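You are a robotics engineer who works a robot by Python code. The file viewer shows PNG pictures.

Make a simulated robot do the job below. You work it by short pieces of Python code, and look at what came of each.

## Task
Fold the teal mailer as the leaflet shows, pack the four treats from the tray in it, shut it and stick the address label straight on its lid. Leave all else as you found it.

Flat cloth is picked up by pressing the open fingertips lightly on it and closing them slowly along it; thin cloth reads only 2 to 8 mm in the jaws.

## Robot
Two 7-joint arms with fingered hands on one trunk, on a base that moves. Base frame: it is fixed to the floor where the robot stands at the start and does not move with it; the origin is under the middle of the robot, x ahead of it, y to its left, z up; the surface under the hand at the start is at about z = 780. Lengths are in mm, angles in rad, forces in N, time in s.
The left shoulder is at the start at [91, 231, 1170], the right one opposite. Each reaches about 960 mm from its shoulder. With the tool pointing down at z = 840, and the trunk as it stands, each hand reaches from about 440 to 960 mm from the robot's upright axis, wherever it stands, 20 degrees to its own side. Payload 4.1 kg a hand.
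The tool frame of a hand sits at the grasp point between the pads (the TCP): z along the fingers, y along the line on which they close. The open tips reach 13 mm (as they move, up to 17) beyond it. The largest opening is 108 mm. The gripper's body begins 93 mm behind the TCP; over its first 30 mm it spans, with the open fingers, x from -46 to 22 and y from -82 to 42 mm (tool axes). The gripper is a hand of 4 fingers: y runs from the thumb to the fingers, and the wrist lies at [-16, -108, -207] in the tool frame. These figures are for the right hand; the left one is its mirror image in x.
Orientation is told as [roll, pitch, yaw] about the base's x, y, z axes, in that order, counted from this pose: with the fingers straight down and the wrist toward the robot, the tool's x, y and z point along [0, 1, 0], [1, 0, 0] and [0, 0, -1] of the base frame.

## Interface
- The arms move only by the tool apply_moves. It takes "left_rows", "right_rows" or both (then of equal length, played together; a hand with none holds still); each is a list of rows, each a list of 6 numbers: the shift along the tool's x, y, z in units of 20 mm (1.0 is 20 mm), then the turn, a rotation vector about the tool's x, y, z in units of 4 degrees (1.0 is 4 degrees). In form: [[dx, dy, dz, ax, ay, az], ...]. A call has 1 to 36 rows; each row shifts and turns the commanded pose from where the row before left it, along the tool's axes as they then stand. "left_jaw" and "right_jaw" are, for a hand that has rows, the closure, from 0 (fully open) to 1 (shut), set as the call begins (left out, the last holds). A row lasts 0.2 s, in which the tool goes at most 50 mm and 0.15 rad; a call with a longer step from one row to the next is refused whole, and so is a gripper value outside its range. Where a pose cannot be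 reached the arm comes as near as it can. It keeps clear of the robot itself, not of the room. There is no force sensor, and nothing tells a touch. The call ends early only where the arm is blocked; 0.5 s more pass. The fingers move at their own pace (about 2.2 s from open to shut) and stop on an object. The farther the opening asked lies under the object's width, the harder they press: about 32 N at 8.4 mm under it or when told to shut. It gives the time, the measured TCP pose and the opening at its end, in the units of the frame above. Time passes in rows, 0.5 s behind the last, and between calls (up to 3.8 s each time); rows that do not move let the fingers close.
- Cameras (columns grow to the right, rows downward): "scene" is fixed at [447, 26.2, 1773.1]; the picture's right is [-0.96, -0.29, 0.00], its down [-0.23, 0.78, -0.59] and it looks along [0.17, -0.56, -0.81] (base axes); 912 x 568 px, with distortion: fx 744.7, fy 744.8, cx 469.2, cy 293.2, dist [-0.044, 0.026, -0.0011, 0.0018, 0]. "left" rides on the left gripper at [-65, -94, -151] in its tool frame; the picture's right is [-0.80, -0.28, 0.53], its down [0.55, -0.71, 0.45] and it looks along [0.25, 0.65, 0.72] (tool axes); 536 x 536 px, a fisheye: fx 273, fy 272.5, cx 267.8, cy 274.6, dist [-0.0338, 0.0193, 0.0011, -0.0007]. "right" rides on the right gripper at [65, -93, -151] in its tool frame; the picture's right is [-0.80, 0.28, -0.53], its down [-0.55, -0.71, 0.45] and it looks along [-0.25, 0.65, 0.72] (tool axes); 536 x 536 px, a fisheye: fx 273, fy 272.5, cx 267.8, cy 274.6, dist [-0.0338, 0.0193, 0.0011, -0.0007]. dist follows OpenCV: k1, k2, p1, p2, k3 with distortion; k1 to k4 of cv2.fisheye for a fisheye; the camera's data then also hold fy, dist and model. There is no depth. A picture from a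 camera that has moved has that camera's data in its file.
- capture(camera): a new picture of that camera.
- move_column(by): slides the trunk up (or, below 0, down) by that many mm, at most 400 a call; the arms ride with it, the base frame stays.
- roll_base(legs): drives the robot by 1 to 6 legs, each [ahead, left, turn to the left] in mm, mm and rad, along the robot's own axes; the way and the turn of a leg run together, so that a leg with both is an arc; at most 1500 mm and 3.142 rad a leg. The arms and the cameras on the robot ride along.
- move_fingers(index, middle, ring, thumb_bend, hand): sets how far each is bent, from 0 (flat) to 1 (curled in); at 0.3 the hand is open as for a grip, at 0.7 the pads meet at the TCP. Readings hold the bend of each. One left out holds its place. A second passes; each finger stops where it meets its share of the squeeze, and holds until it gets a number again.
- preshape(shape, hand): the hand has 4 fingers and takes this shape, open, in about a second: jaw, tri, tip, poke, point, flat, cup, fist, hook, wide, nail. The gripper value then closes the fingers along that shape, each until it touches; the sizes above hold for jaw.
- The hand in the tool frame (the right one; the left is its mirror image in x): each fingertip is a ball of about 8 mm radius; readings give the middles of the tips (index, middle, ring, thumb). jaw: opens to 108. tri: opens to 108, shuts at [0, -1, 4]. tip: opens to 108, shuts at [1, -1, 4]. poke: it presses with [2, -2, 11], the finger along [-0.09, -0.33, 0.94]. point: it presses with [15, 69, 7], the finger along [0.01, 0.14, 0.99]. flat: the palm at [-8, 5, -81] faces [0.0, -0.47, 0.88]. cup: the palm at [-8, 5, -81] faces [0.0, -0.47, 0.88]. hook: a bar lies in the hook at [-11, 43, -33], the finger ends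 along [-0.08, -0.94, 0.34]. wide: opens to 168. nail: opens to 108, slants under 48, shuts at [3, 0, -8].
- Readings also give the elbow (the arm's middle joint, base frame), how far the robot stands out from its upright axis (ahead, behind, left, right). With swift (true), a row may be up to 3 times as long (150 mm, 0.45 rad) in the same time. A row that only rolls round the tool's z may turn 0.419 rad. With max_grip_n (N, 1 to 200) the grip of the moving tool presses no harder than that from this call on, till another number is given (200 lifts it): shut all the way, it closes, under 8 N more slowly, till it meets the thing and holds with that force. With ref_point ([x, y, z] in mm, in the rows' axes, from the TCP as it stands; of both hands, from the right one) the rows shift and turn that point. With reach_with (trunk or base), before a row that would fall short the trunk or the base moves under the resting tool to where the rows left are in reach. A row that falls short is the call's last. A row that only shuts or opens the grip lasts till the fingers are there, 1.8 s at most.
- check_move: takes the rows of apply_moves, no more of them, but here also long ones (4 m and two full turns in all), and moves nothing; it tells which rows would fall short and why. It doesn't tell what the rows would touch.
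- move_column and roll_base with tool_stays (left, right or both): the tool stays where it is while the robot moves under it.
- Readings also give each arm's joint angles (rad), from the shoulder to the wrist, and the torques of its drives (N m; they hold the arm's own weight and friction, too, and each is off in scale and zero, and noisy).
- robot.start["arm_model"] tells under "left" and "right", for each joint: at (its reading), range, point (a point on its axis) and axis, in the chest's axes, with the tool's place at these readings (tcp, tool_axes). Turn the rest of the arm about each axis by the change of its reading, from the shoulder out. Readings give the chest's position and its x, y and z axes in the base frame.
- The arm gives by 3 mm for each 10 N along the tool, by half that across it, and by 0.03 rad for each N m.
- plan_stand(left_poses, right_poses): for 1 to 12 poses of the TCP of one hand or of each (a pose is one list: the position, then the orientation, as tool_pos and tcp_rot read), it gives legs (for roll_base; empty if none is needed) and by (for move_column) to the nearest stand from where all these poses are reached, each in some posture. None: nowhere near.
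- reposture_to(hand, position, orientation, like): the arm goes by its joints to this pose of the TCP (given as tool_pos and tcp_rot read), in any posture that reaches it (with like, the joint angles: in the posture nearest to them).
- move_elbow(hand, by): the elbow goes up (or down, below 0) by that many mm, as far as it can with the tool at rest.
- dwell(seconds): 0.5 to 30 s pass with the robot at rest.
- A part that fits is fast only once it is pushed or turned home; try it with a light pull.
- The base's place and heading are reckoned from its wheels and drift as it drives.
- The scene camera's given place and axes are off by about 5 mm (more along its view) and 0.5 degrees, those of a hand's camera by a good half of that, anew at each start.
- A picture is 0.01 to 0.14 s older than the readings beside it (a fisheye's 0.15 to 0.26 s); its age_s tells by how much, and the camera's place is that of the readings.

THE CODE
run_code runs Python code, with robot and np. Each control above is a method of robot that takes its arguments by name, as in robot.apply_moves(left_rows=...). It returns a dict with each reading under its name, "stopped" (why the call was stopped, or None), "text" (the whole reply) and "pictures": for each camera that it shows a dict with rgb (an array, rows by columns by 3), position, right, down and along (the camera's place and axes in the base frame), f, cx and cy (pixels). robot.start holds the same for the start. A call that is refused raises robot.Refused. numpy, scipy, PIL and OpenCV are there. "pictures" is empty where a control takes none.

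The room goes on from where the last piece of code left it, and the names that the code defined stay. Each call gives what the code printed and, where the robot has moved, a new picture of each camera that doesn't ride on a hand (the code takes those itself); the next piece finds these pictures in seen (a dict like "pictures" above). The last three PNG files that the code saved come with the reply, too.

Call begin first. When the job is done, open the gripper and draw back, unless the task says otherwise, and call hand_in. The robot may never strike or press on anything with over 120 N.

Request:
begin()

```text
The code runs in /workdir/runs/start0.
clock: 0.0
left_tool_pos: [644.6, -123.7, 981.3]
left_tcp_rot: [-0.001, 0.001, 0.002]
left_grip_width: 107.7
left_shape: jaw
left_bend: [0.3, 0.3, 0.3, 0.3]
left_fingertips: [[-8.5, 61.3, 3.6], [9.7, 62.0, 4.2], [28.4, 61.9, -0.1], [7.1, -60.6, 1.7]]
left_joint angles: [1.787, 0.401, -1.443, 1.363, -1.948, 1.325, -1.73]
left_joint torques: [23.59, 9.19, 9.79, -2.51, -0.16, -0.4, -0.27]
left_elbow: [465.4, 213.9, 1254.9]
right_tool_pos: [389.1, -478.9, 1021.0]
right_tcp_rot: [-0.001, 0.002, 0.001]
right_grip_width: 107.5
right_shape: jaw
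right_bend: [0.3, 0.3, 0.3, 0.3]
right_fingertips: [[8.6, 60.9, 4.6], [-9.5, 61.3, 4.3], [-27.7, 61.6, 0.0], [-7.6, -61.0, 1.6]]
right_joint angles: [0.358, 2.559, -1.087, 2.379, -0.01, 0.07, 2.073]
right_joint torques: [3.76, 13.07, 4.69, -3.3, 0.49, -0.37, 0.09]
right_elbow: [16.2, -477.8, 1439.9]
trunk travel left (down, up): [-651.0, 289.0]
robot x, y, heading: [0.8, 0.1, 0.001]
stands out: [727.0, 289.0, 306.0, 580.0]
chest position: [3.1, -3.3, 1144.4]
chest axes: [[1.0, 0.0, -0.0032], [0.0, 1.0, 0.0021], [0.0032, -0.0021, 1.0]]
at 0 s; pictures: scene
```

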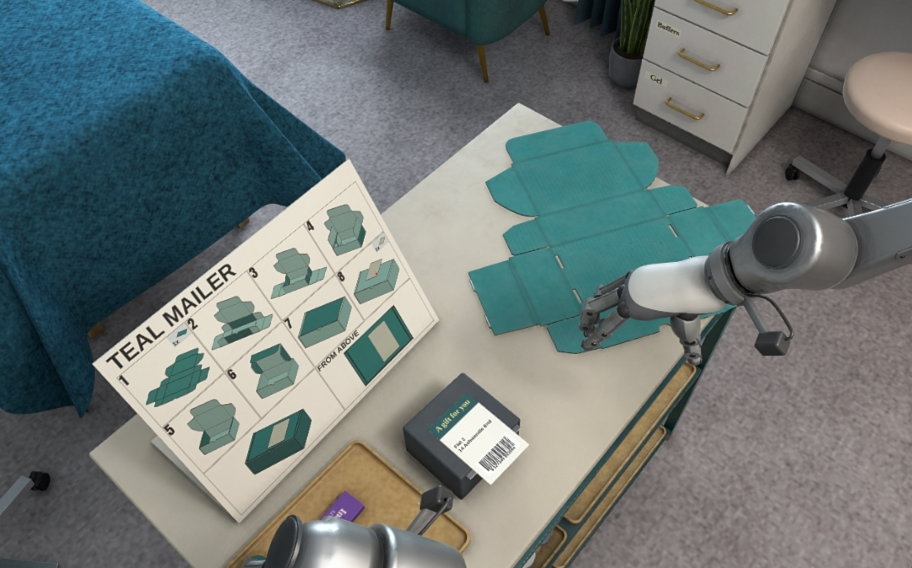

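```python
from PIL import Image
import cv2, json
st=robot.start
print(st.keys())
print({k:v for k,v in st['pictures']['scene'].items() if k!='rgb'})
print(st['arm_model'])
im=st['pictures']['scene']['rgb']
Image.fromarray(im[140:540,80:460]).resize((1330,1400),Image.LANCZOS).save('leaf.png')
l=robot.capture(camera='left'); r=robot.capture(camera='right')
print(l.keys()); print(l['text'])
L=l['pictures']['left'];R=r['pictures']['right']
print({k:v for k,v in L.items() if k!='rgb'})
Image.fromarray(L['rgb']).resize((1072,1072),Image.LANCZOS).save('l.png')
Image.fromarray(R['rgb']).resize((1072,1072),Image.LANCZOS).save('r.png')
```

```text
dict_keys(['stopped', 'text', 'clock', 'left_tool_pos', 'left_tcp_rot', 'left_grip_width', 'left_shape', 'left_bend', 'left_fingertips', 'left_joint angles', 'left_joint torques', 'left_elbow', 'right_tool_pos', 'right_tcp_rot', 'right_grip_width', 'right_shape', 'right_bend', 'right_fingertips', 'right_joint angles', 'right_joint torques', 'right_elbow', 'trunk travel left (down, up)', 'robot x, y, heading', 'stands out', 'chest position', 'chest axes', 'pictures', 'arm_model'])
{'position': array([ 447. ,   26.2, 1773.1]), 'right': array([-0.9583, -0.2859,  0.    ]), 'down': array([-0.2315,  0.7758, -0.5869]), 'along': array([ 0.1678, -0.5625, -0.8096]), 'f': 744.7, 'cx': 469.2, 'cy': 293.2, 'fy': 744.8, 'dist': array([-0.044 ,  0.026 , -0.0011,  0.0018,  0.    ]), 'model': 'radial', 'age_s': 0.046}
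{'left': {'at': [1.78687, 0.4016, -1.44304, 1.36258, -1.94831, 1.32401, -1.73049], 'range': [[-1.15192, 2.96706], [-0.40143, 2.56563], [-2.56563, 2.56563], [0.03491, 2.51327], [-2.86234, 2.86234], [-2.00713, 2.00713], [-3.00197, 3.00197]], 'point': [[66.4, 168.0, 0.2], [87.5, 233.9, 25.3], [199.1, 237.8, 52.5], [461.6, 215.9, 111.2], [519.7, 122.2, 109.2], [529.2, -103.2, 48.3], [562.6, -103.4, 4.5]], 'axis': [[0.0009, -0.9559, -0.2935], [-0.2173, -0.2867, 0.9331], [-0.971, -0.0344, -0.2367], [0.2282, 0.1625, -0.96], [-0.2707, 0.9577, 0.0977], [0.7853, 0.161, 0.5979], [-0.6061, 0.0026, 0.7954]], 'slides': [False, False, False, False, False, False, False], 'tcp': [638.6, -120.1, -158.0], 'tool_axes': [[0.0, 1.0, -0.0033], [1.0, 0.0, 0.0054], [0.0054, -0.0033, -1.0]]}, 'right': {'at': [0.35867, 2.5583, -1.08751, 2.37941, -0.01082, 0.06929, 2.07328], 'range': [[-1.15192, 2.96706], [-0.40143, 2.56563], [-2.56563, 2.56563], [0.03491, 2.51327], [-2.86234, 2.86234], [-2.00713, 2.00713], [-3.00197, 3.00197]], 'point': [[66.4, -163.3, 0.9], [74.0, -236.5, 2.3], [48.1, -300.9, 93.8], [9.1, -472.7, 298.3], [86.2, -507.0, 227.3], [273.0, -489.6, 88.0], [306.3, -489.7, 44.2]], 'axis': [[-0.0009, -0.9547, 0.2975], [-0.9353, -0.1044, -0.3381], [-0.2253, -0.5611, 0.7965], [0.7014, 0.474, 0.5323], [0.6299, -0.0627, -0.7742], [0.6978, 0.4834, 0.5286], [0.6048, -0.0021, -0.7964]], 'slides': [False, False, False, False, False, False, False], 'tcp': [382.0, -474.0, -118.6], 'tool_axes': [[-0.0004, 1.0, -0.003], [1.0, 0.0004, 0.0037], [0.0037, -0.003, -1.0]]}}
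dict_keys(['stopped', 'text', 'taken', 'pictures'])
taken
{'position': array([ 552.4, -190. , 1131.7]), 'right': array([-0.2852, -0.7969, -0.5325]), 'down': array([-0.7062,  0.5504, -0.4453]), 'along': array([ 0.6479,  0.2491, -0.7197]), 'f': 273.0, 'cx': 267.8, 'cy': 274.6, 'fy': 272.5, 'dist': array([-0.0338,  0.0193,  0.0011, -0.0007]), 'model': 'fisheye', 'age_s': 0.186}
at 0 s; pictures: leaf.png, l.png, r.png
```

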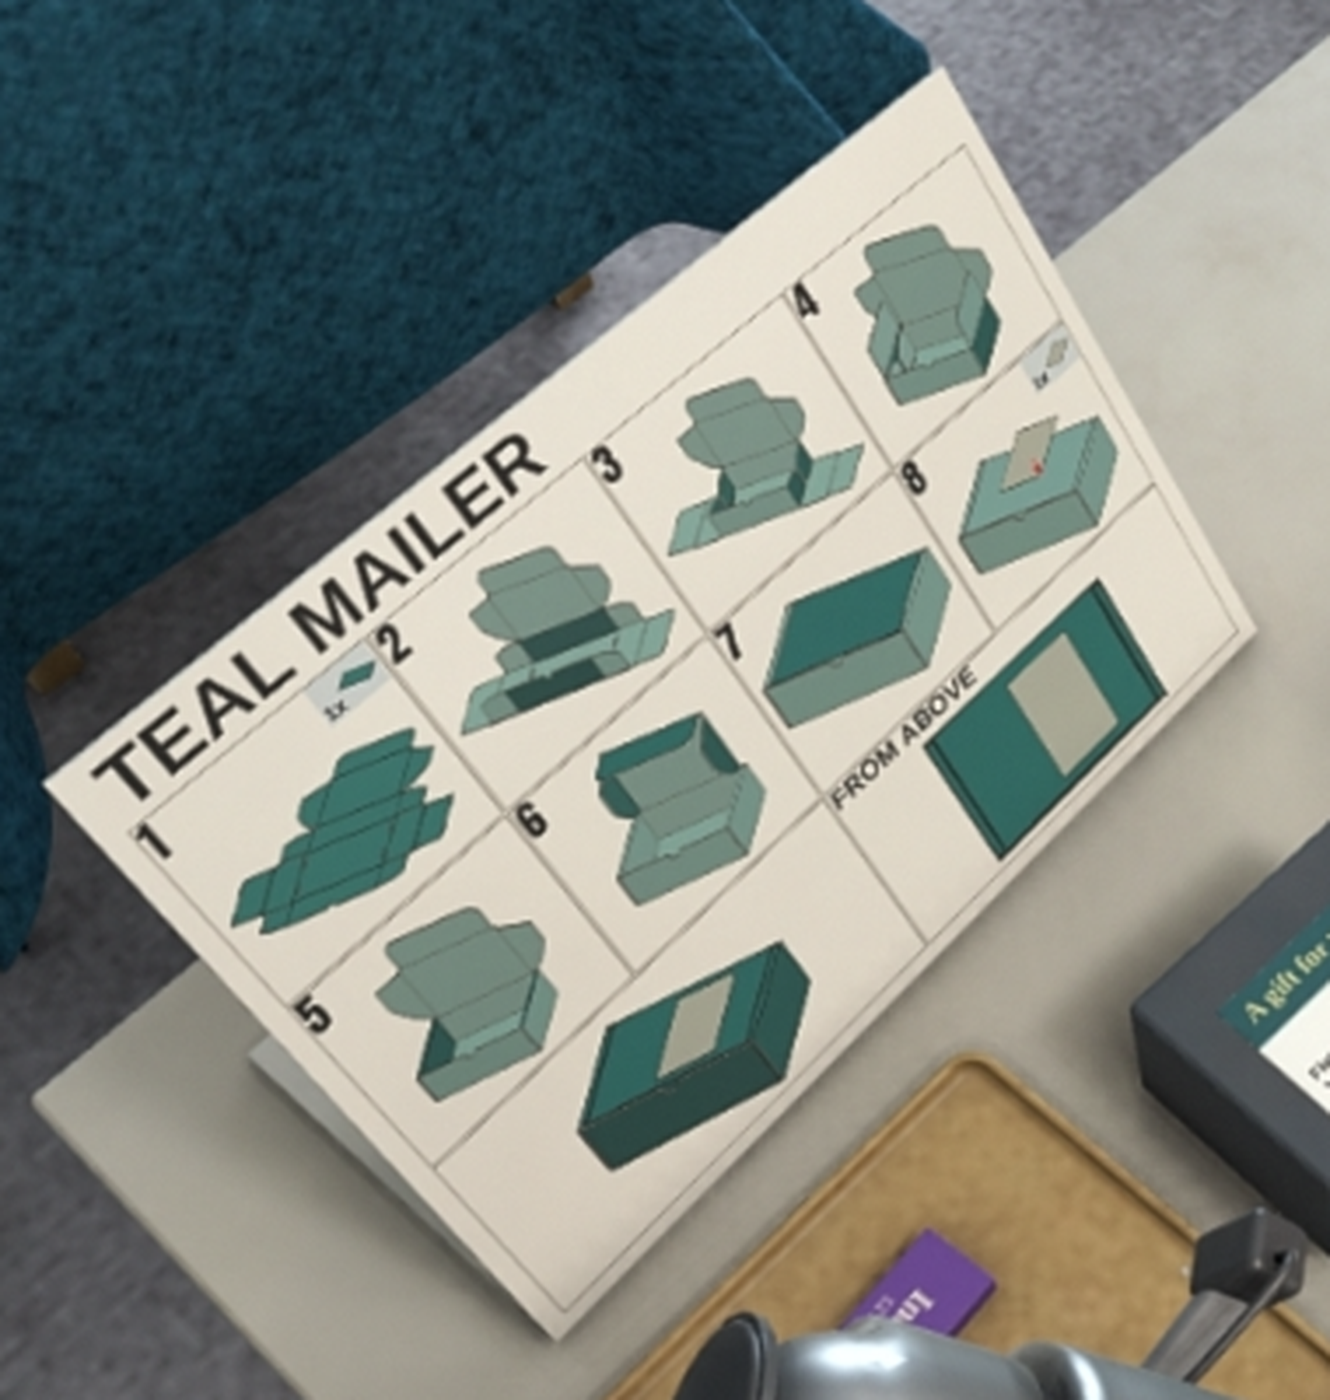

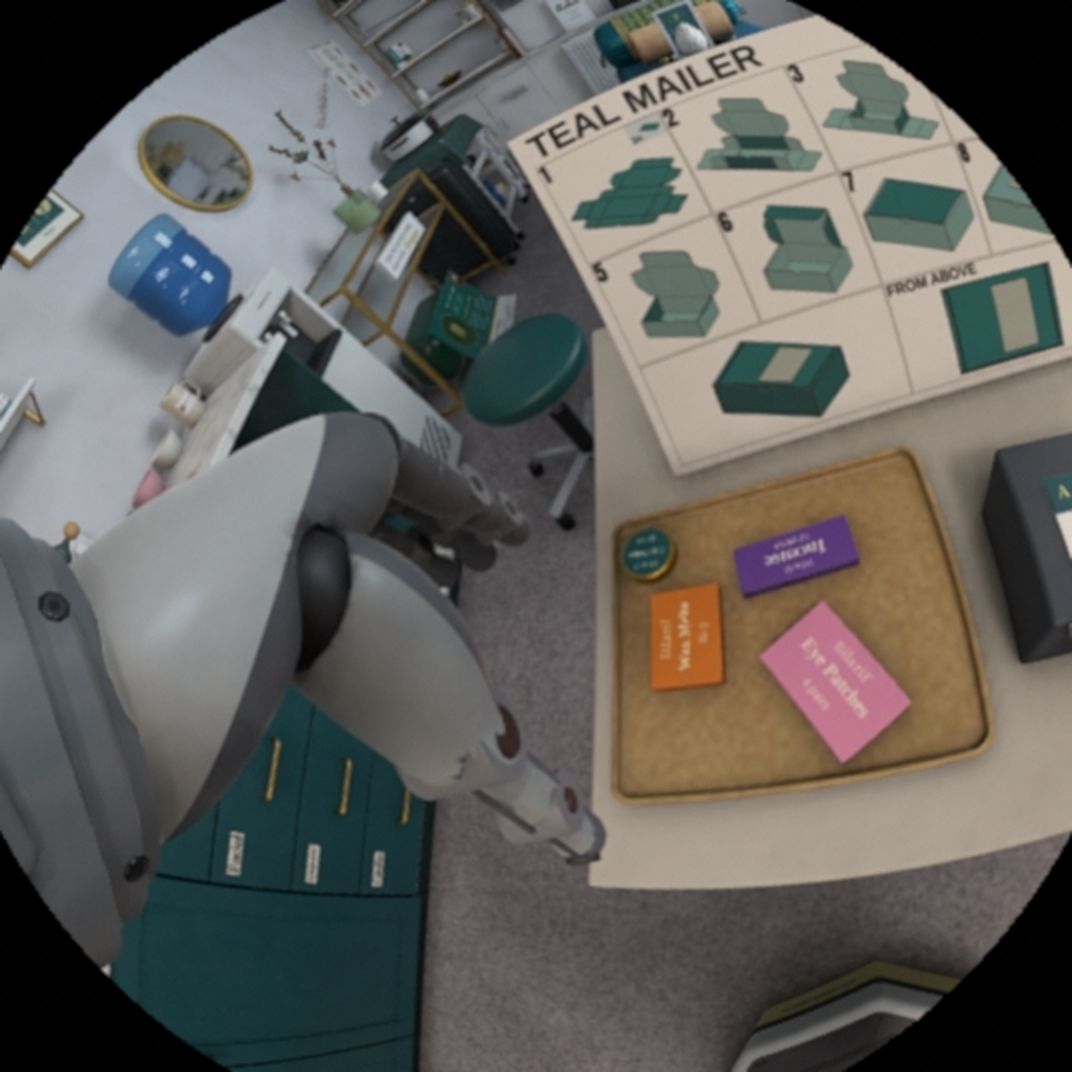

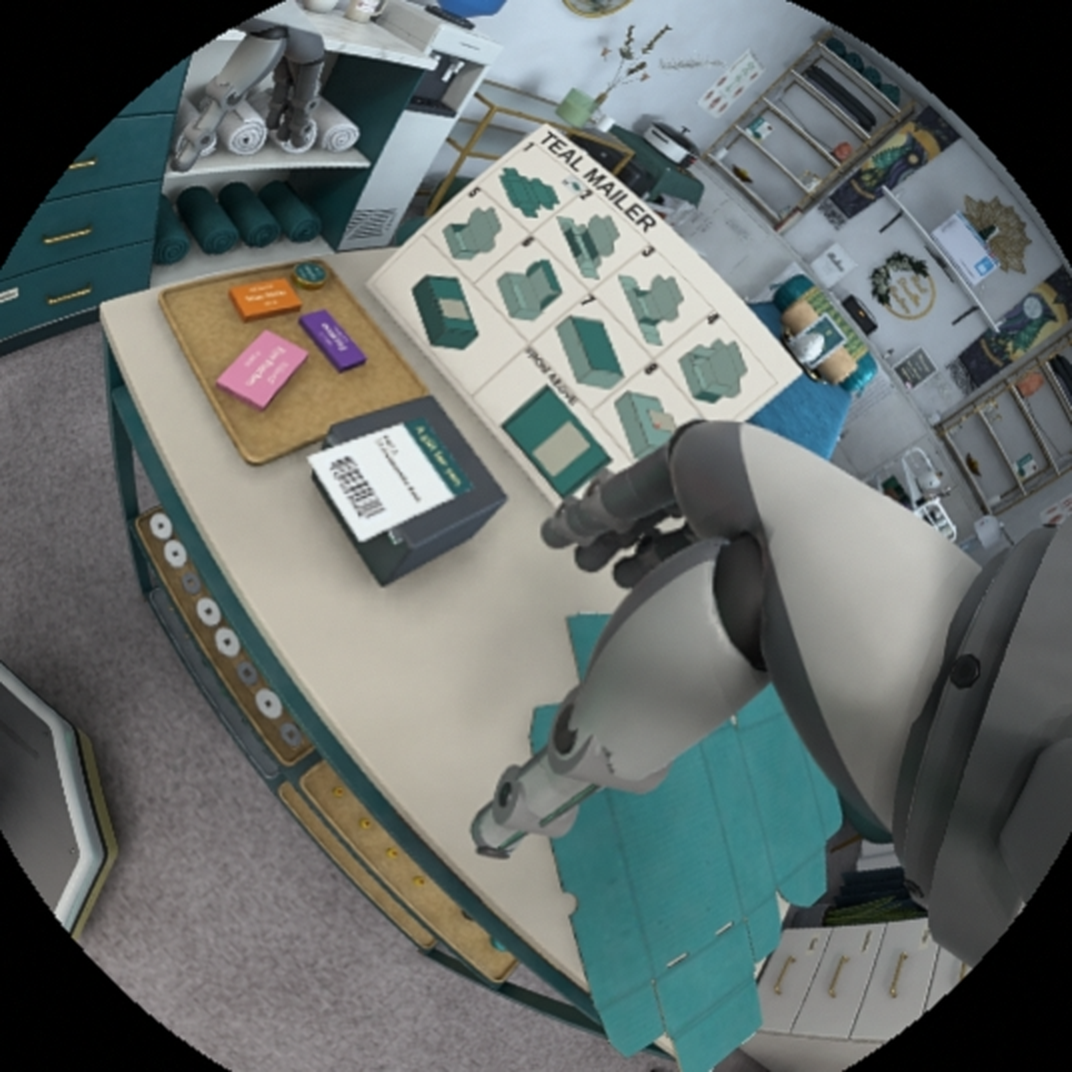

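```python
from scipy.spatial.transform import Rotation as Rot
from PIL import ImageDraw
def camR(c): 
    M=np.array([c['right'],c['down'],c['along']],float)
    u,s,vt=np.linalg.svd(M); return u@vt
def proj(c,P):
    P=np.asarray(P,float); sh=P.shape[:-1]
    Q=(P.reshape(-1,3)-c['position'])@camR(c).T
    d=c['dist']
    if c['model']=='fisheye':
        r=np.hypot(Q[:,0],Q[:,1]); th=np.arctan2(r,Q[:,2])
        thd=th*(1+d[0]*th**2+d[1]*th**4+d[2]*th**6+d[3]*th**8)
        s=thd/np.maximum(r,1e-9)
        u=c['cx']+c['f']*Q[:,0]*s; v=c['cy']+c['fy']*Q[:,1]*s
    else:
        z=np.maximum(Q[:,2],1e-3)
        x=Q[:,0]/z;y=Q[:,1]/z;r2=x*x+y*y
        k=1+d[0]*r2+d[1]*r2**2+d[4]*r2**3
        xd=x*k+2*d[2]*x*y+d[3]*(r2+2*x*x); yd=y*k+d[2]*(r2+2*y*y)+2*d[3]*x*y
        u=c['cx']+c['f']*xd; v=c['cy']+c['fy']*yd
    return np.stack([u,v],-1).reshape(*sh,2)
def ray(c,uv):
    u,v=uv; d=c['dist']
    x=(u-c['cx'])/c['f']; y=(v-c['cy'])/c['fy']
    if c['model']=='fisheye':
        thd=np.hypot(x,y); th=thd
        for i in range(30): th=thd/(1+d[0]*th**2+d[1]*th**4+d[2]*th**6+d[3]*th**8)
        q=np.array([np.sin(th)*x/max(thd,1e-9),np.sin(th)*y/max(thd,1e-9),np.cos(th)])
    else:
        K=np.array([[c['f'],0,c['cx']],[0,c['fy'],c['cy']],[0,0,1]])
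        p=cv2.undistortPoints(np.array([[[u,v]]],float),K,np.array(d,float))[0,0]
        q=np.array([p[0],p[1],1.]); q/=np.linalg.norm(q)
    return camR(c).T@q
def onz(c,uv,z):
    r=ray(c,uv); t=(z-c['position'][2])/r[2]; return c['position']+t*r
def tri(*obs):
    A=np.zeros((3,3));b=np.zeros(3)
    for c,uv in obs:
        r=ray(c,uv); M=np.eye(3)-np.outer(r,r); A+=M; b+=M@c['position']
    P=np.linalg.solve(A,b)
    return P,[float(np.linalg.norm(np.cross(P-c['position'],ray(c,uv)))) for c,uv in obs]
def planeview(c,O,ex,ey,xr,yr,s=2,grid=50,name=None):
    # picture right=+ex, picture up=+ey
    xs=np.arange(xr[0],xr[1],1/s); ys=np.arange(yr[1],yr[0],-1/s)
    X,Y=np.meshgrid(xs,ys)
    P=np.asarray(O,float)+X[...,None]*np.asarray(ex,float)+Y[...,None]*np.asarray(ey,float)
    uv=proj(c,P).astype(np.float32)
    out=cv2.remap(c['rgb'],uv[...,0],uv[...,1],cv2.INTER_CUBIC)
    I=Image.fromarray(out); D=ImageDraw.Draw(I,'RGBA')
    if grid:
        for x in range(int(np.ceil(xr[0]/grid)*grid),int(xr[1]),grid):
            px=(x-xr[0])*s; D.line([(px,0),(px,I.size[1])],fill=(255,255,0,70)); D.text((px+2,2),str(x),fill=(255,0,0,255))
        for y in range(int(np.ceil(yr[0]/grid)*grid),int(yr[1]),grid):
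            py=(yr[1]-y)*s; D.line([(0,py),(I.size[0],py)],fill=(255,255,0,70)); D.text((2,py+2),str(y),fill=(255,0,0,255))
    if name: I.save(name)
    return I
S0=st['pictures']['scene']
for n,uv in dict(tc_far_right=(519,103),tc_far_left=(90,455),edge1=(730,312),edge2=(515,566)).items(): print(n,onz(S0,uv,780))
planeview(S0,[0,0,780],[1,0,0],[0,1,0],(0,1250),(-1200,100),1,100,'top.png')
```

```text
tc_far_right [  692.35412236 -1148.56083571   780.        ]
tc_far_left [1094.16405927 -231.36198558  780.        ]
edge1 [ 236.50491579 -748.4015497   780.        ]
edge2 [ 469.63241798 -258.38113531  780.        ]
at 0 s; pictures: top.png
```

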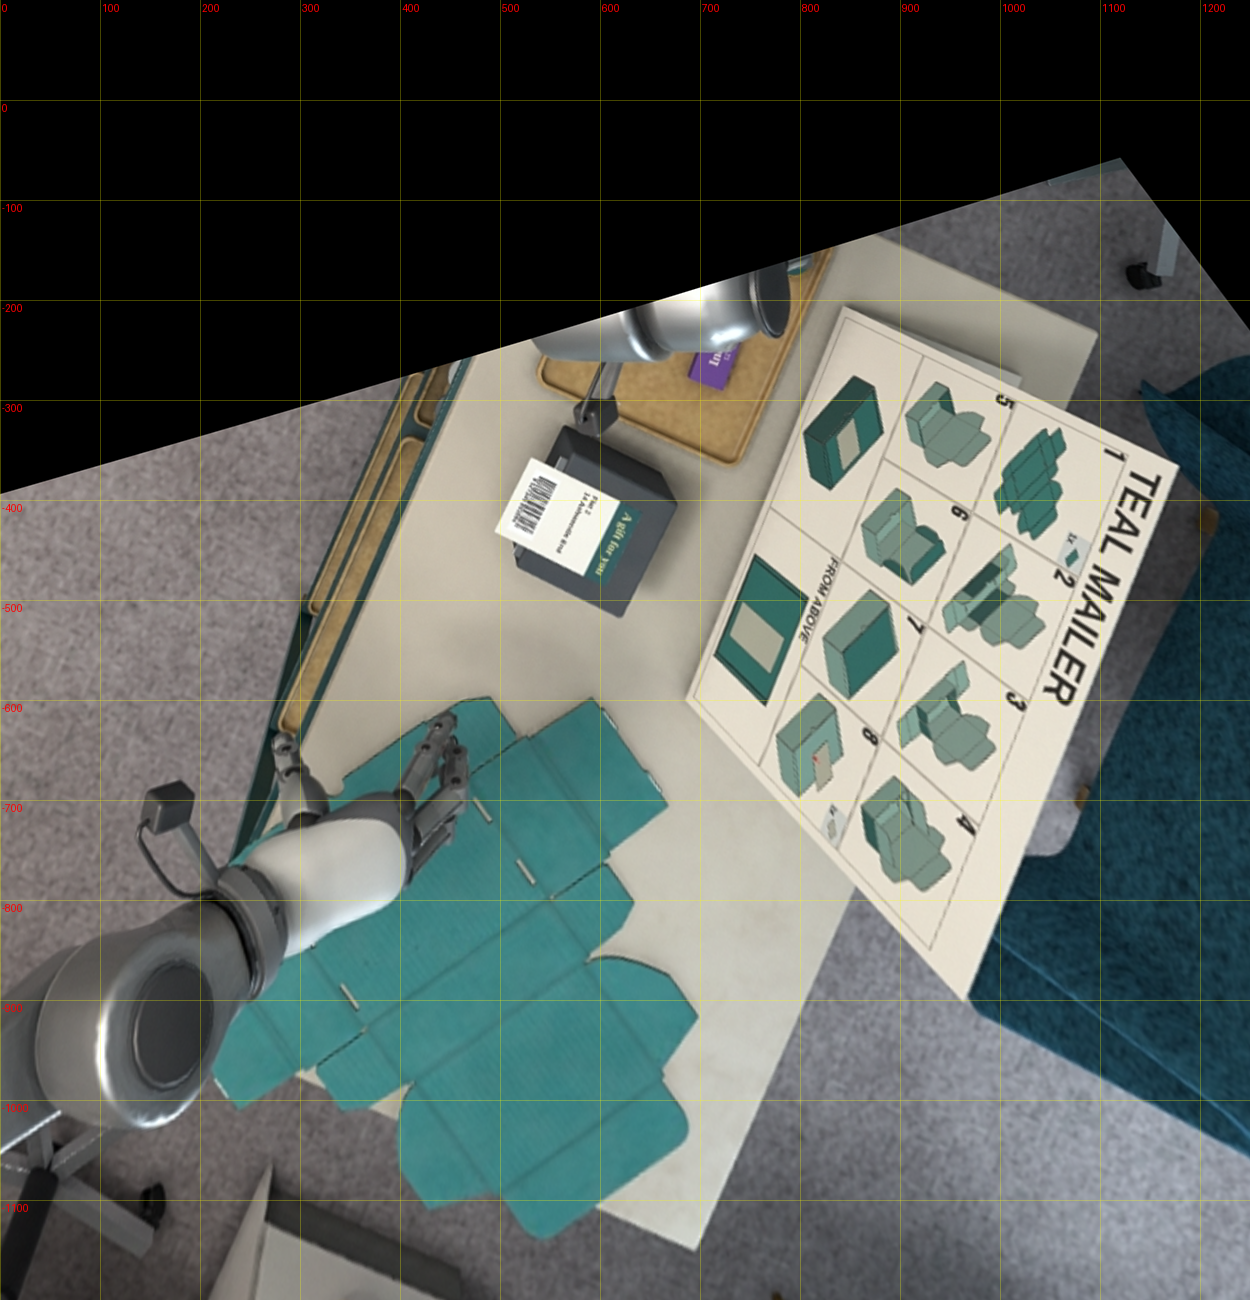

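```python
R0=np.array([[0,1,0],[1,0,0],[0,0,-1.]]).T
def rpy2R(r): return Rot.from_euler('xyz',r).as_matrix()@R0
def R2rpy(R): return Rot.from_matrix(R@R0.T).as_euler('xyz')
last=dict(st)
def upd(r):
    global last
    for k,v in r.items():
        if k not in('pictures',): last[k]=v
    return r
def pose(h): return np.array(last[h+'_tool_pos'],float), rpy2R(last[h+'_tcp_rot'])
cmd={h:pose(h) for h in('left','right')}
def sync(h=None):
    for k in ([h] if h else ['left','right']): cmd[k]=pose(k)
def interp(p0,Ra,p1,Rb,n):
    rv=Rot.from_matrix(Ra.T@Rb).as_rotvec()
    return [(p0+(p1-p0)*i/n, Ra@Rot.from_rotvec(rv*i/n).as_matrix()) for i in range(1,n+1)]
def nsteps(p0,Ra,p1,Rb,step,astep):
    return max(1,int(np.ceil(max(np.linalg.norm(p1-p0)/step,np.linalg.norm(Rot.from_matrix(Ra.T@Rb).as_rotvec())/astep)-1e-6)))
def torows(p,R,path):
    rows=[]
    for q,Q in path:
        rows.append([float(x) for x in np.r_[R.T@(q-p)/20, Rot.from_matrix(R.T@Q).as_rotvec()/np.radians(4)]]); p,R=q,Q
    return rows
def dense(h,wps,step=35,astep=0.12):
    p,R=cmd[h]; out=[]
    for w in wps:
        q=p if w[0] is None else np.asarray(w[0],float); Q=R if w[1] is None else w[1]
        s=w[2] if len(w)>2 else step
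        out+=interp(p,R,q,Q,nsteps(p,R,q,Q,s,astep)); p,R=q,Q
    return out
def show(r=None,hs=('left','right')):
    for h in hs:
        p,R=pose(h); e=p-cmd[h][0]; ea=Rot.from_matrix(R@cmd[h][1].T).as_rotvec()
        print(f"{h}: pos {p.round(1)} rpy {np.round(last[h+'_tcp_rot'],3)} err {e.round(1)} {ea.round(3)} w {last[h+'_grip_width']}")
    if r is not None and r.get('stopped'): print('STOPPED',r['stopped'])
def run(paths,jaws={},quiet=False,**kw):
    n=max(len(v) for v in paths.values())
    for h in paths: paths[h]=paths[h]+[paths[h][-1]]*(n-len(paths[h]))
    for i in range(0,n,36):
        a={}
        for h in paths:
            a[h+'_rows']=torows(*cmd[h],paths[h][i:i+36])
            if i==0 and h in jaws and jaws[h] is not None: a[h+'_jaw']=jaws[h]
        r=upd(robot.apply_moves(**a,**kw))
        for h in paths: cmd[h]=paths[h][min(i+36,n)-1]
        if r['stopped']:
            show(r,list(paths)); sync_after=[sync(h) for h in paths]; return r
    if not quiet: show(r,list(paths))
    return r
def go(h,wps,jaw=None,step=35,astep=0.12,**kw):
    return run({h:dense(h,wps,step,astep)},{h:jaw},**kw)
def chk(h,wps):
    path=[(np.asarray(w[0],float),w[1]) for w in wps]
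    r=robot.check_move(**{h+'_rows':torows(*cmd[h],path)}); print(r['text']); return r
def cap(cam,name=None,s=2):
    c=robot.capture(camera=cam)['pictures'][cam]
    if name:
        I=Image.fromarray(c['rgb']); I.resize((int(I.size[0]*s),int(I.size[1]*s)),Image.LANCZOS).save(name)
    return c
def crop(c,box,name,s=4):
    I=Image.fromarray(c['rgb']).crop(box); I=I.resize((int(I.size[0]*s),int(I.size[1]*s)),Image.LANCZOS)
    D=ImageDraw.Draw(I,'RGBA')
    for x in range((box[0]//20+1)*20,box[2],20): D.line([((x-box[0]+.5)*s,0),((x-box[0]+.5)*s,8)],fill=(255,0,0,255)); D.text(((x-box[0])*s,8),str(x),fill=(255,0,0,255))
    for y in range((box[1]//20+1)*20,box[3],20): D.line([(0,(y-box[1]+.5)*s),(8,(y-box[1]+.5)*s)],fill=(255,0,0,255)); D.text((10,(y-box[1])*s-4),str(y),fill=(255,0,0,255))
    I.save(name)
CAMP={'left':np.array([-65,-94,-151.]),'right':np.array([65,-93,-151.])}
CAMA={'left':np.array([.25,.65,.72]),'right':np.array([-.25,.65,.72])}
np.set_printoptions(suppress=True,linewidth=150)
# leaflet corners
Rs=R; Ls=L
print('leaf TL',tri((S0,(93,363)),(Rs,(545/2,124/2)),(Ls,(509/2,143/2))))
print('leaf BL',tri((S0,(239,522)),(Rs,(366/2,286/2)),(Ls,(677/2,476/2))))
print('table near left',onz(Ls,(590/2,885/2),780),tri((Ls,(590/2,885/2)),(Rs,(102/2,305/2))))
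print('label near left',tri((S0,(491,485)),(Rs,(308/2,458/2))),'near right',tri((S0,(529,445)),(Rs,(359/2,541/2))))
print('blank corner',tri((S0,(469,272)),(Rs,(0,0))) if 0 else tri((S0,(494,335)),(Rs,(567/2,615/2))))
```

```text
leaf TL (array([ 986.42088098, -264.22087323, 1042.43560783]), [2.0822054905845664, 3.25516536283141, 3.0296316213099423])
leaf BL (array([ 847.63780705, -209.78264456,  777.65732552]), [4.28553625257347, 5.163062507631108, 2.122396275518767])
table near left [586.10394532 -13.67118031 780.        ] (array([589.18086989, -16.47091571, 776.31212585]), [5.06257608682967, 5.062576086829613])
label near left (array([ 527.46343255, -333.55392575,  850.70942886]), [5.501043635947723, 5.501043635947474]) near right (array([ 492.94833312, -400.3728422 ,  853.41804602]), [4.752917047188859, 4.752917047188803])
blank corner (array([ 591.67484016, -595.98474677,  788.52393317]), [4.04510844589684, 4.0451084458967435])
at 0 s; pictures: none, as the robot has not moved
```

```python
go('right',[([300,-420,1120],None)])
go('left',[([644,-124,1080],None),([735,-385,1040],rpy2R([0,-0.35,-0.45]))])
c=cap('left','l.png',2.4)
TL=np.array([986.4,-264.2,1042.4]);BL=np.array([847.6,-209.8,780])
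ex=np.array([-0.385,-0.923,0]); ey=(TL-BL)/np.linalg.norm(TL-BL); ey-=ex*(ex@ey)
planeview(c,BL,ex,ey,(-10,440),(-10,320),3.2,0,'leaf2.png')
planeview(S0,BL,ex,ey,(-10,440),(-10,320),3.2,0,'leaf.png')
```

```text
right: pos [ 348.8 -452.6 1065.9] rpy [0.005 0.004 0.011] err [ 48.8 -32.6 -54.1] [0.006 0.002 0.01 ] w 107.5
left: pos [ 726.  -366.7 1045.1] rpy [-0.002 -0.324 -0.423] err [-9.  18.3  5.1] [0.009 0.024 0.026] w 107.5
at 5 s; pictures: scene, l.png, leaf2.png, leaf.png
```

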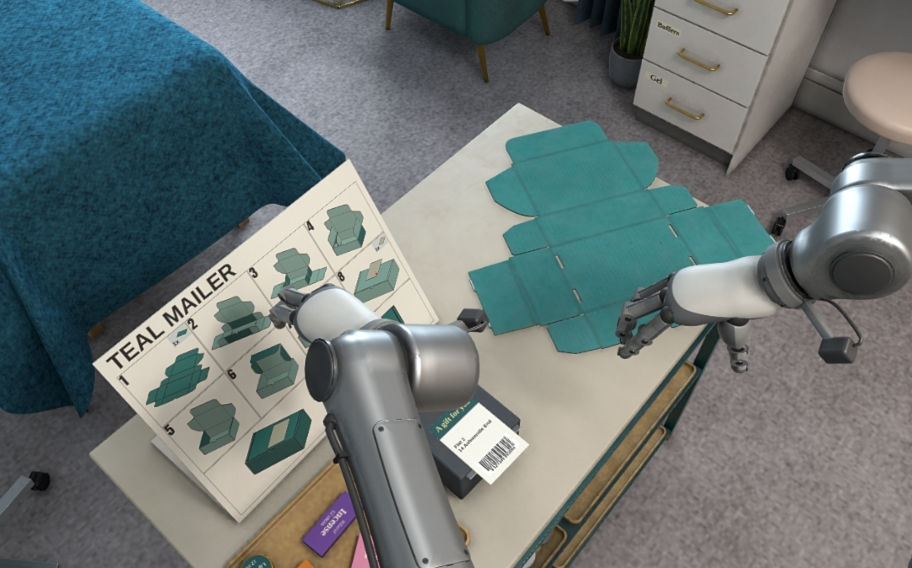

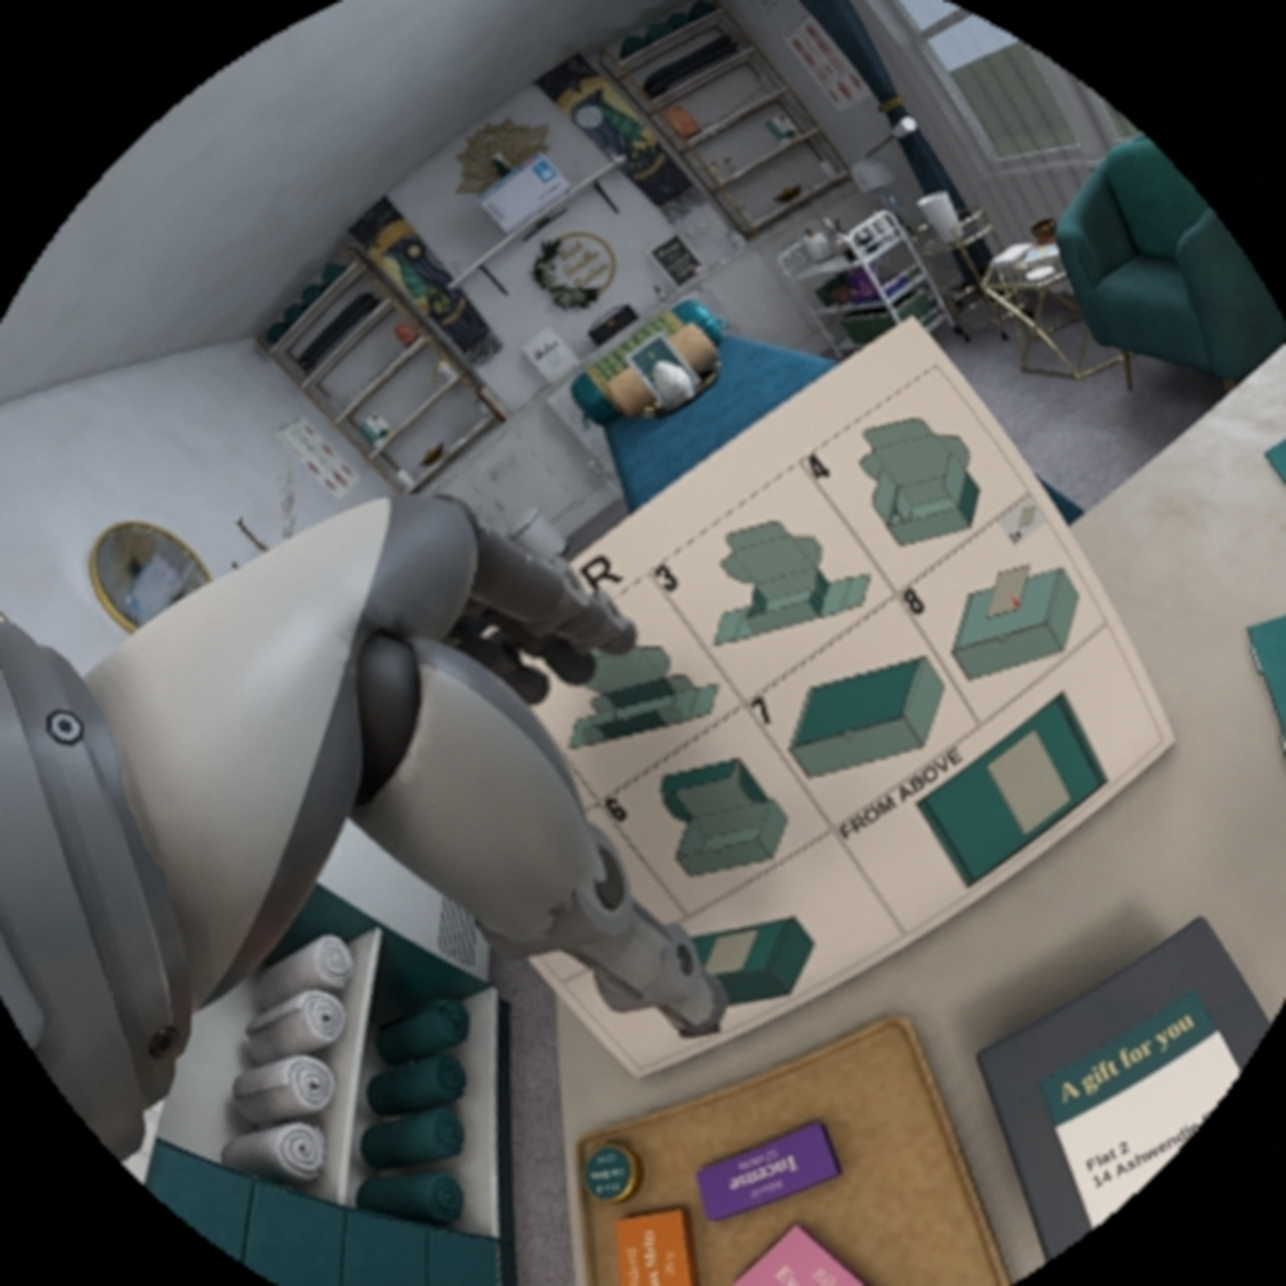

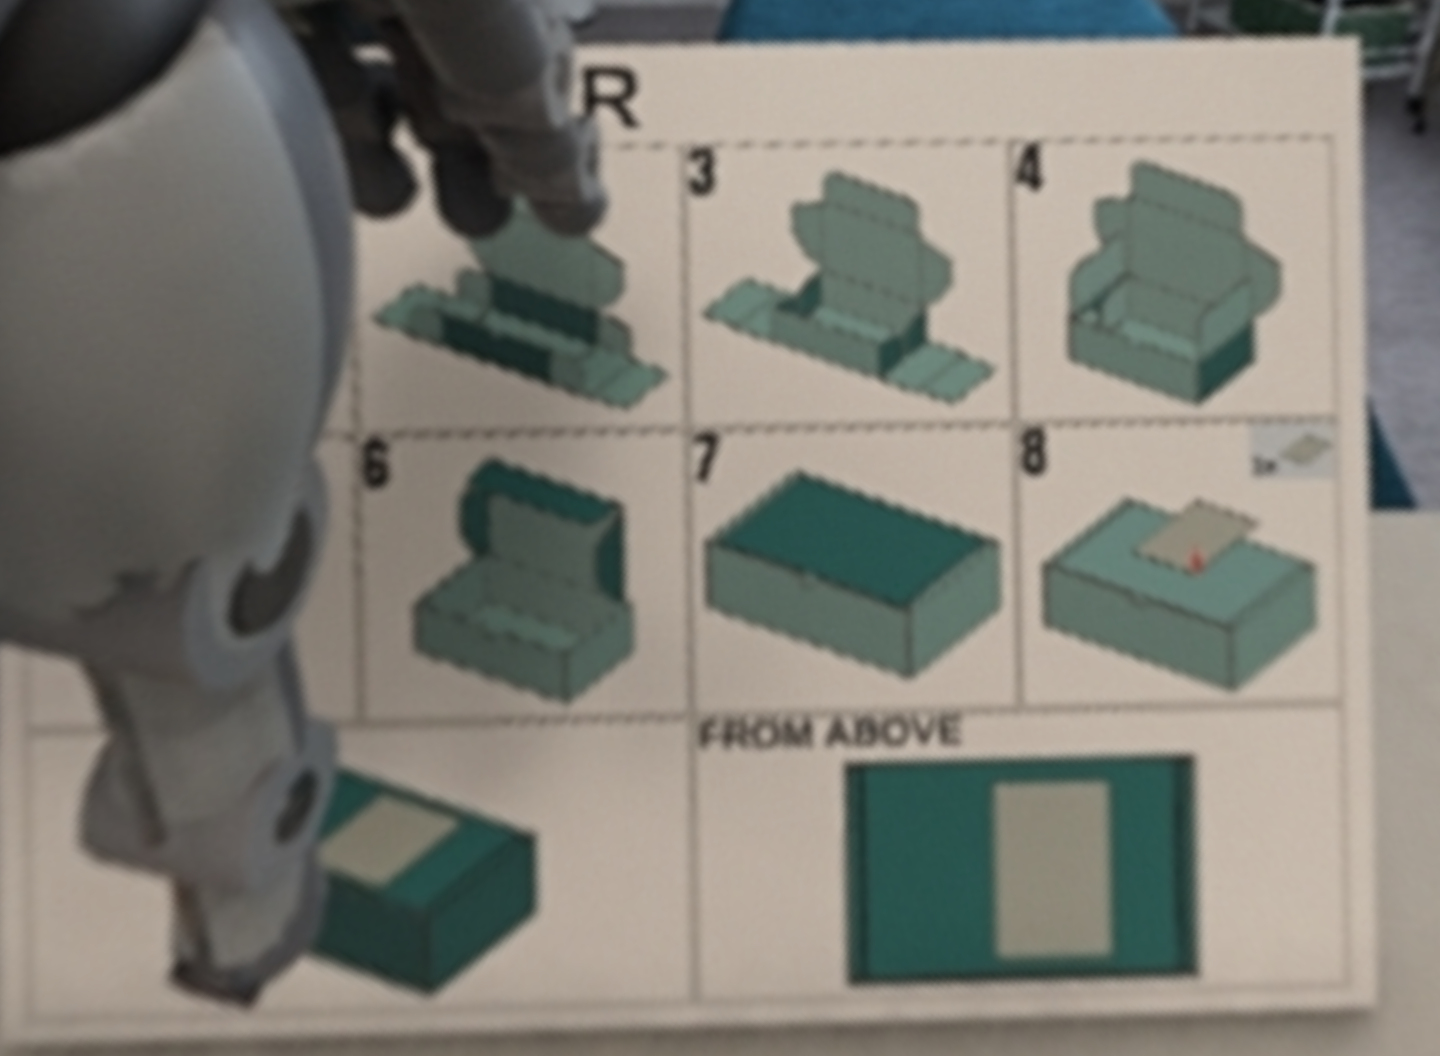

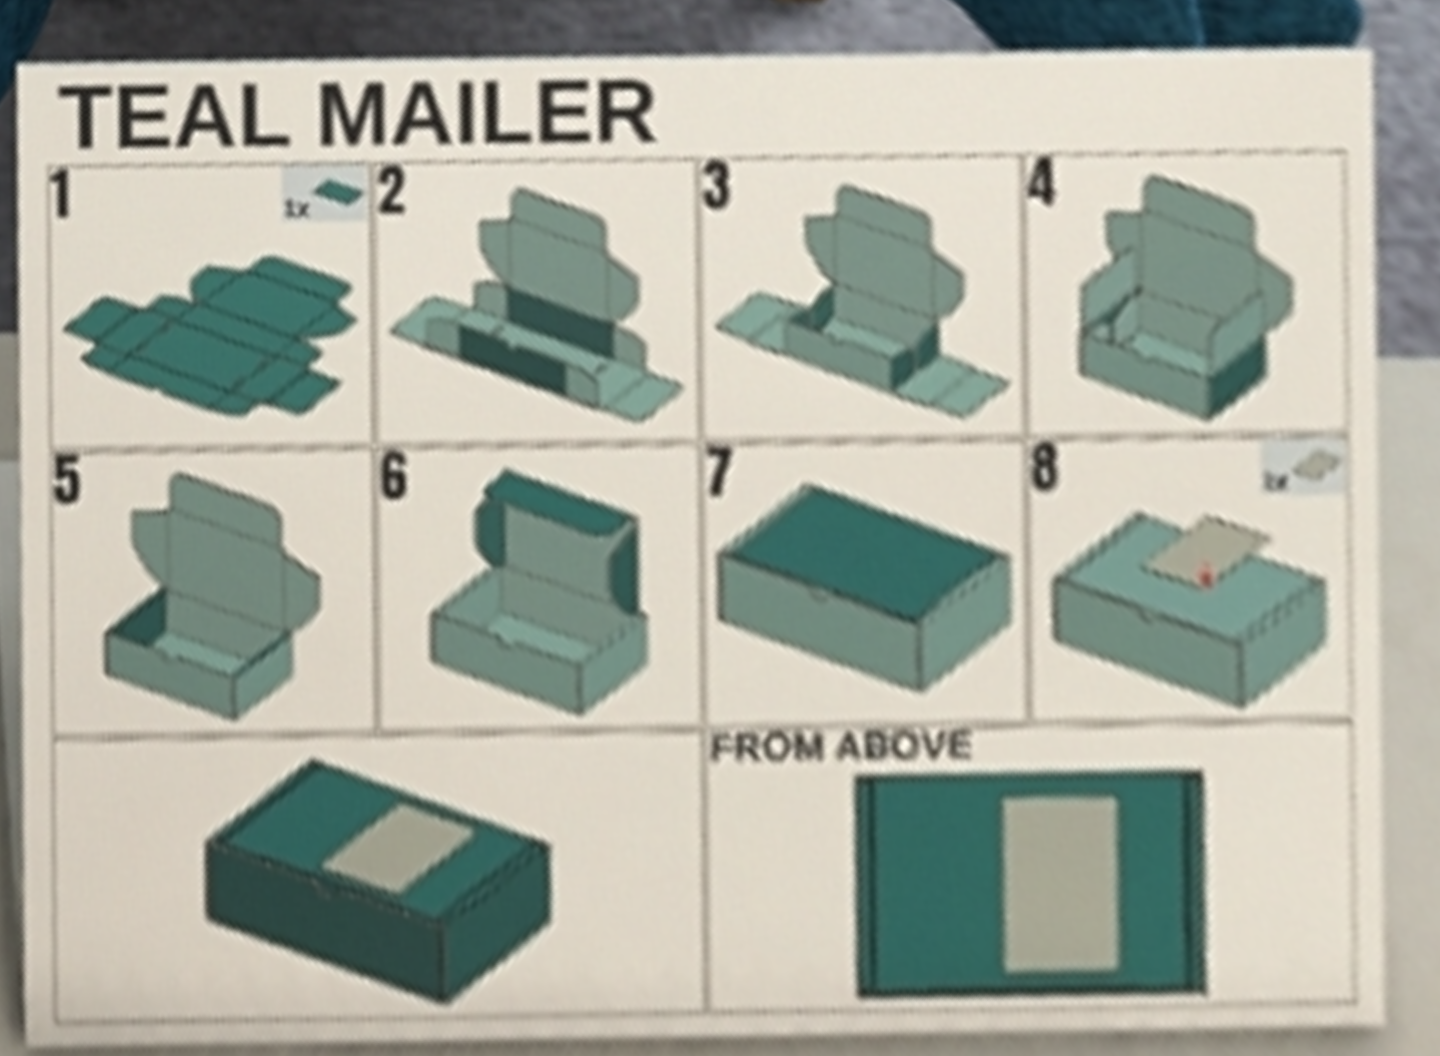

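```python
print(last['text'])
S1=seen['scene']
# blank frame guess
th=np.radians(-54.3); ey=np.array([np.cos(th),np.sin(th),0]); ex=np.array([ey[1],-ey[0],0])
planeview(S1,[420,-815,782],ex,ey,(-290,290),(-180,360),2.4,50,'top.png')
```

```text
clock: 5.2
left_tool_pos: [726.0, -366.7, 1045.1]
left_tcp_rot: [-0.002, -0.324, -0.423]
left_grip_width: 107.5
left_shape: jaw
left_bend: [0.3, 0.3, 0.3, 0.3]
left_fingertips: [[-8.5, 61.3, 3.6], [9.7, 62.0, 4.2], [28.4, 61.9, -0.1], [7.1, -60.6, 1.7]]
left_joint angles: [1.894, -0.197, -1.29, 0.346, -1.963, 0.812, -2.435]
left_joint torques: [22.77, 12.6, 5.17, -1.8, 0.3, -1.06, -0.19]
left_elbow: [392.2, -2.0, 1216.9]
left hand out of reach, approached as far as the arm can: row 11 (row 11: the arm would meet the robot's body; short by 20.0 mm and 0.035 rad)
right_tool_pos: [347.3, -451.3, 1066.6]
right_tcp_rot: [0.002, 0.007, 0.011]
right_grip_width: 107.5
right_shape: jaw
right_bend: [0.3, 0.3, 0.3, 0.3]
right_fingertips: [[8.6, 60.9, 4.6], [-9.5, 61.3, 4.3], [-27.7, 61.6, 0.0], [-7.6, -61.0, 1.6]]
right_joint angles: [0.838, 2.576, -1.164, 2.311, -0.922, 0.494, 3.005]
right_joint torques: [0.79, 9.5, 5.73, -3.96, 0.93, -0.7, 0.01]
right_elbow: [-77.2, -485.9, 1395.6]
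left joints allow a turn about the tool's z of: [0.349, 0.0]
trunk travel left (down, up): [-651.0, 289.0]
robot x, y, heading: [0.8, 0.1, 0.001]
stands out: [802.0, 289.0, 321.0, 591.0]
chest position: [3.2, -3.6, 1144.0]
chest axes: [[1.0, 0.0, -0.0028], [0.0, 1.0, 0.0028], [0.0028, -0.0028, 1.0]]
at 5 s; pictures: top.png
```

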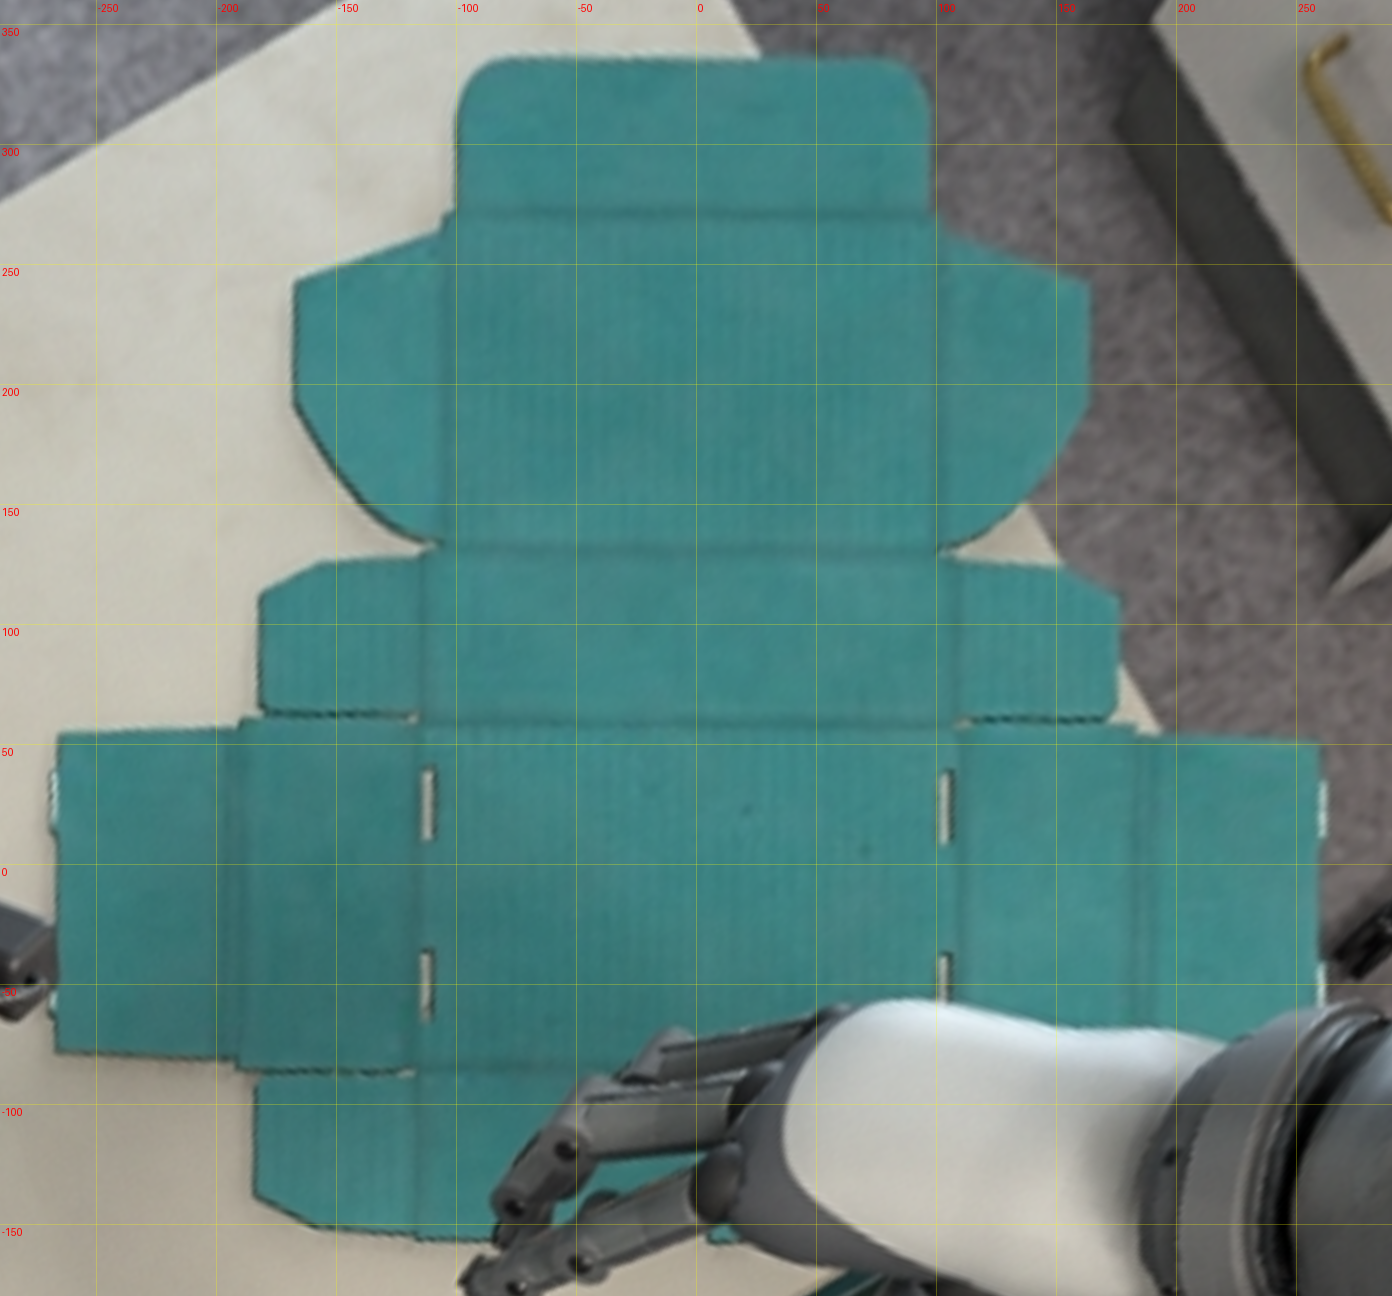

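```python
import time,datetime
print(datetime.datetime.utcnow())
def notes(r):
    out=[]
    for l in r['text'].split('\n'):
        k=l.split(':')[0]
        if k in st or k in('left_joint angles',): continue
        out.append(l)
    return out
def run(paths,jaws={},quiet=False,**kw):
    n=max(len(v) for v in paths.values())
    for h in paths: paths[h]=paths[h]+[paths[h][-1]]*(n-len(paths[h]))
    for i in range(0,n,36):
        a={}
        for h in paths:
            a[h+'_rows']=torows(*cmd[h],paths[h][i:i+36])
            if i==0 and h in jaws and jaws[h] is not None: a[h+'_jaw']=jaws[h]
        r=upd(robot.apply_moves(**a,**kw))
        for h in paths: cmd[h]=paths[h][min(i+36,n)-1]
        nt=notes(r)
        if nt: print('NOTE',nt)
        if r['stopped'] or any('out of reach' in l for l in nt):
            show(r,list(paths)); [sync(h) for h in paths]; raise RuntimeError('short/stopped')
    if not quiet: show(r,list(paths))
    return r
sync()
go('left',[([620,-100,1060],rpy2R([0,0,0]))])
go('right',[([430,-450,1040],rpy2R([0,0,-0.3]))])
for n,uv,z in [('stool seat',(890,95),520),('stool wheel',(792,178),0),('stool wheel2',(778,232),0),('drawer corner',(730,173),0)]: print(n,onz(S1,uv,z))
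c=cap('right','r.png',2)
```

```text
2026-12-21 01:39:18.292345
NOTE ["left joints allow a turn about the tool's z of: [0.873, -1.745]"]
left: pos [ 617.3  -99.4 1055.9] rpy [-0.009 -0.004  0.001] err [-2.7  0.6 -4.1] [-0.009 -0.004  0.001] w 107.5
NOTE ['right hand out of reach, approached as far as the arm can: row 1 (row 1: joint 2, 7 at its end (1 is at the shoulder); short by 18.0 mm and 0.087 rad)', "right joints allow a turn about the tool's z of: [0.0, -6.283]"]
right: pos [ 358.7 -451.9 1061.8] rpy [ 0.021  0.003 -0.017] err [-71.3  -1.9  21.8] [ 0.021 -0.     0.283] w 107.5
Traceback (most recent call last):
  File "code6", line 29, in <module>
    go('right',[([430,-450,1040],rpy2R([0,0,-0.3]))])
    ~~^^^^^^^^^^^^^^^^^^^^^^^^^^^^^^^^^^^^^^^^^^^^^^^
  File "code3", line 52, in go
    return run({h:dense(h,wps,step,astep)},{h:jaw},**kw)
  File "code6", line 24, in run
    show(r,list(paths)); [sync(h) for h in paths]; raise RuntimeError('short/stopped')
                                                   ^^^^^^^^^^^^^^^^^^^^^^^^^^^^^^^^^^^
RuntimeError: short/stopped
at 8 s; pictures: scene
```

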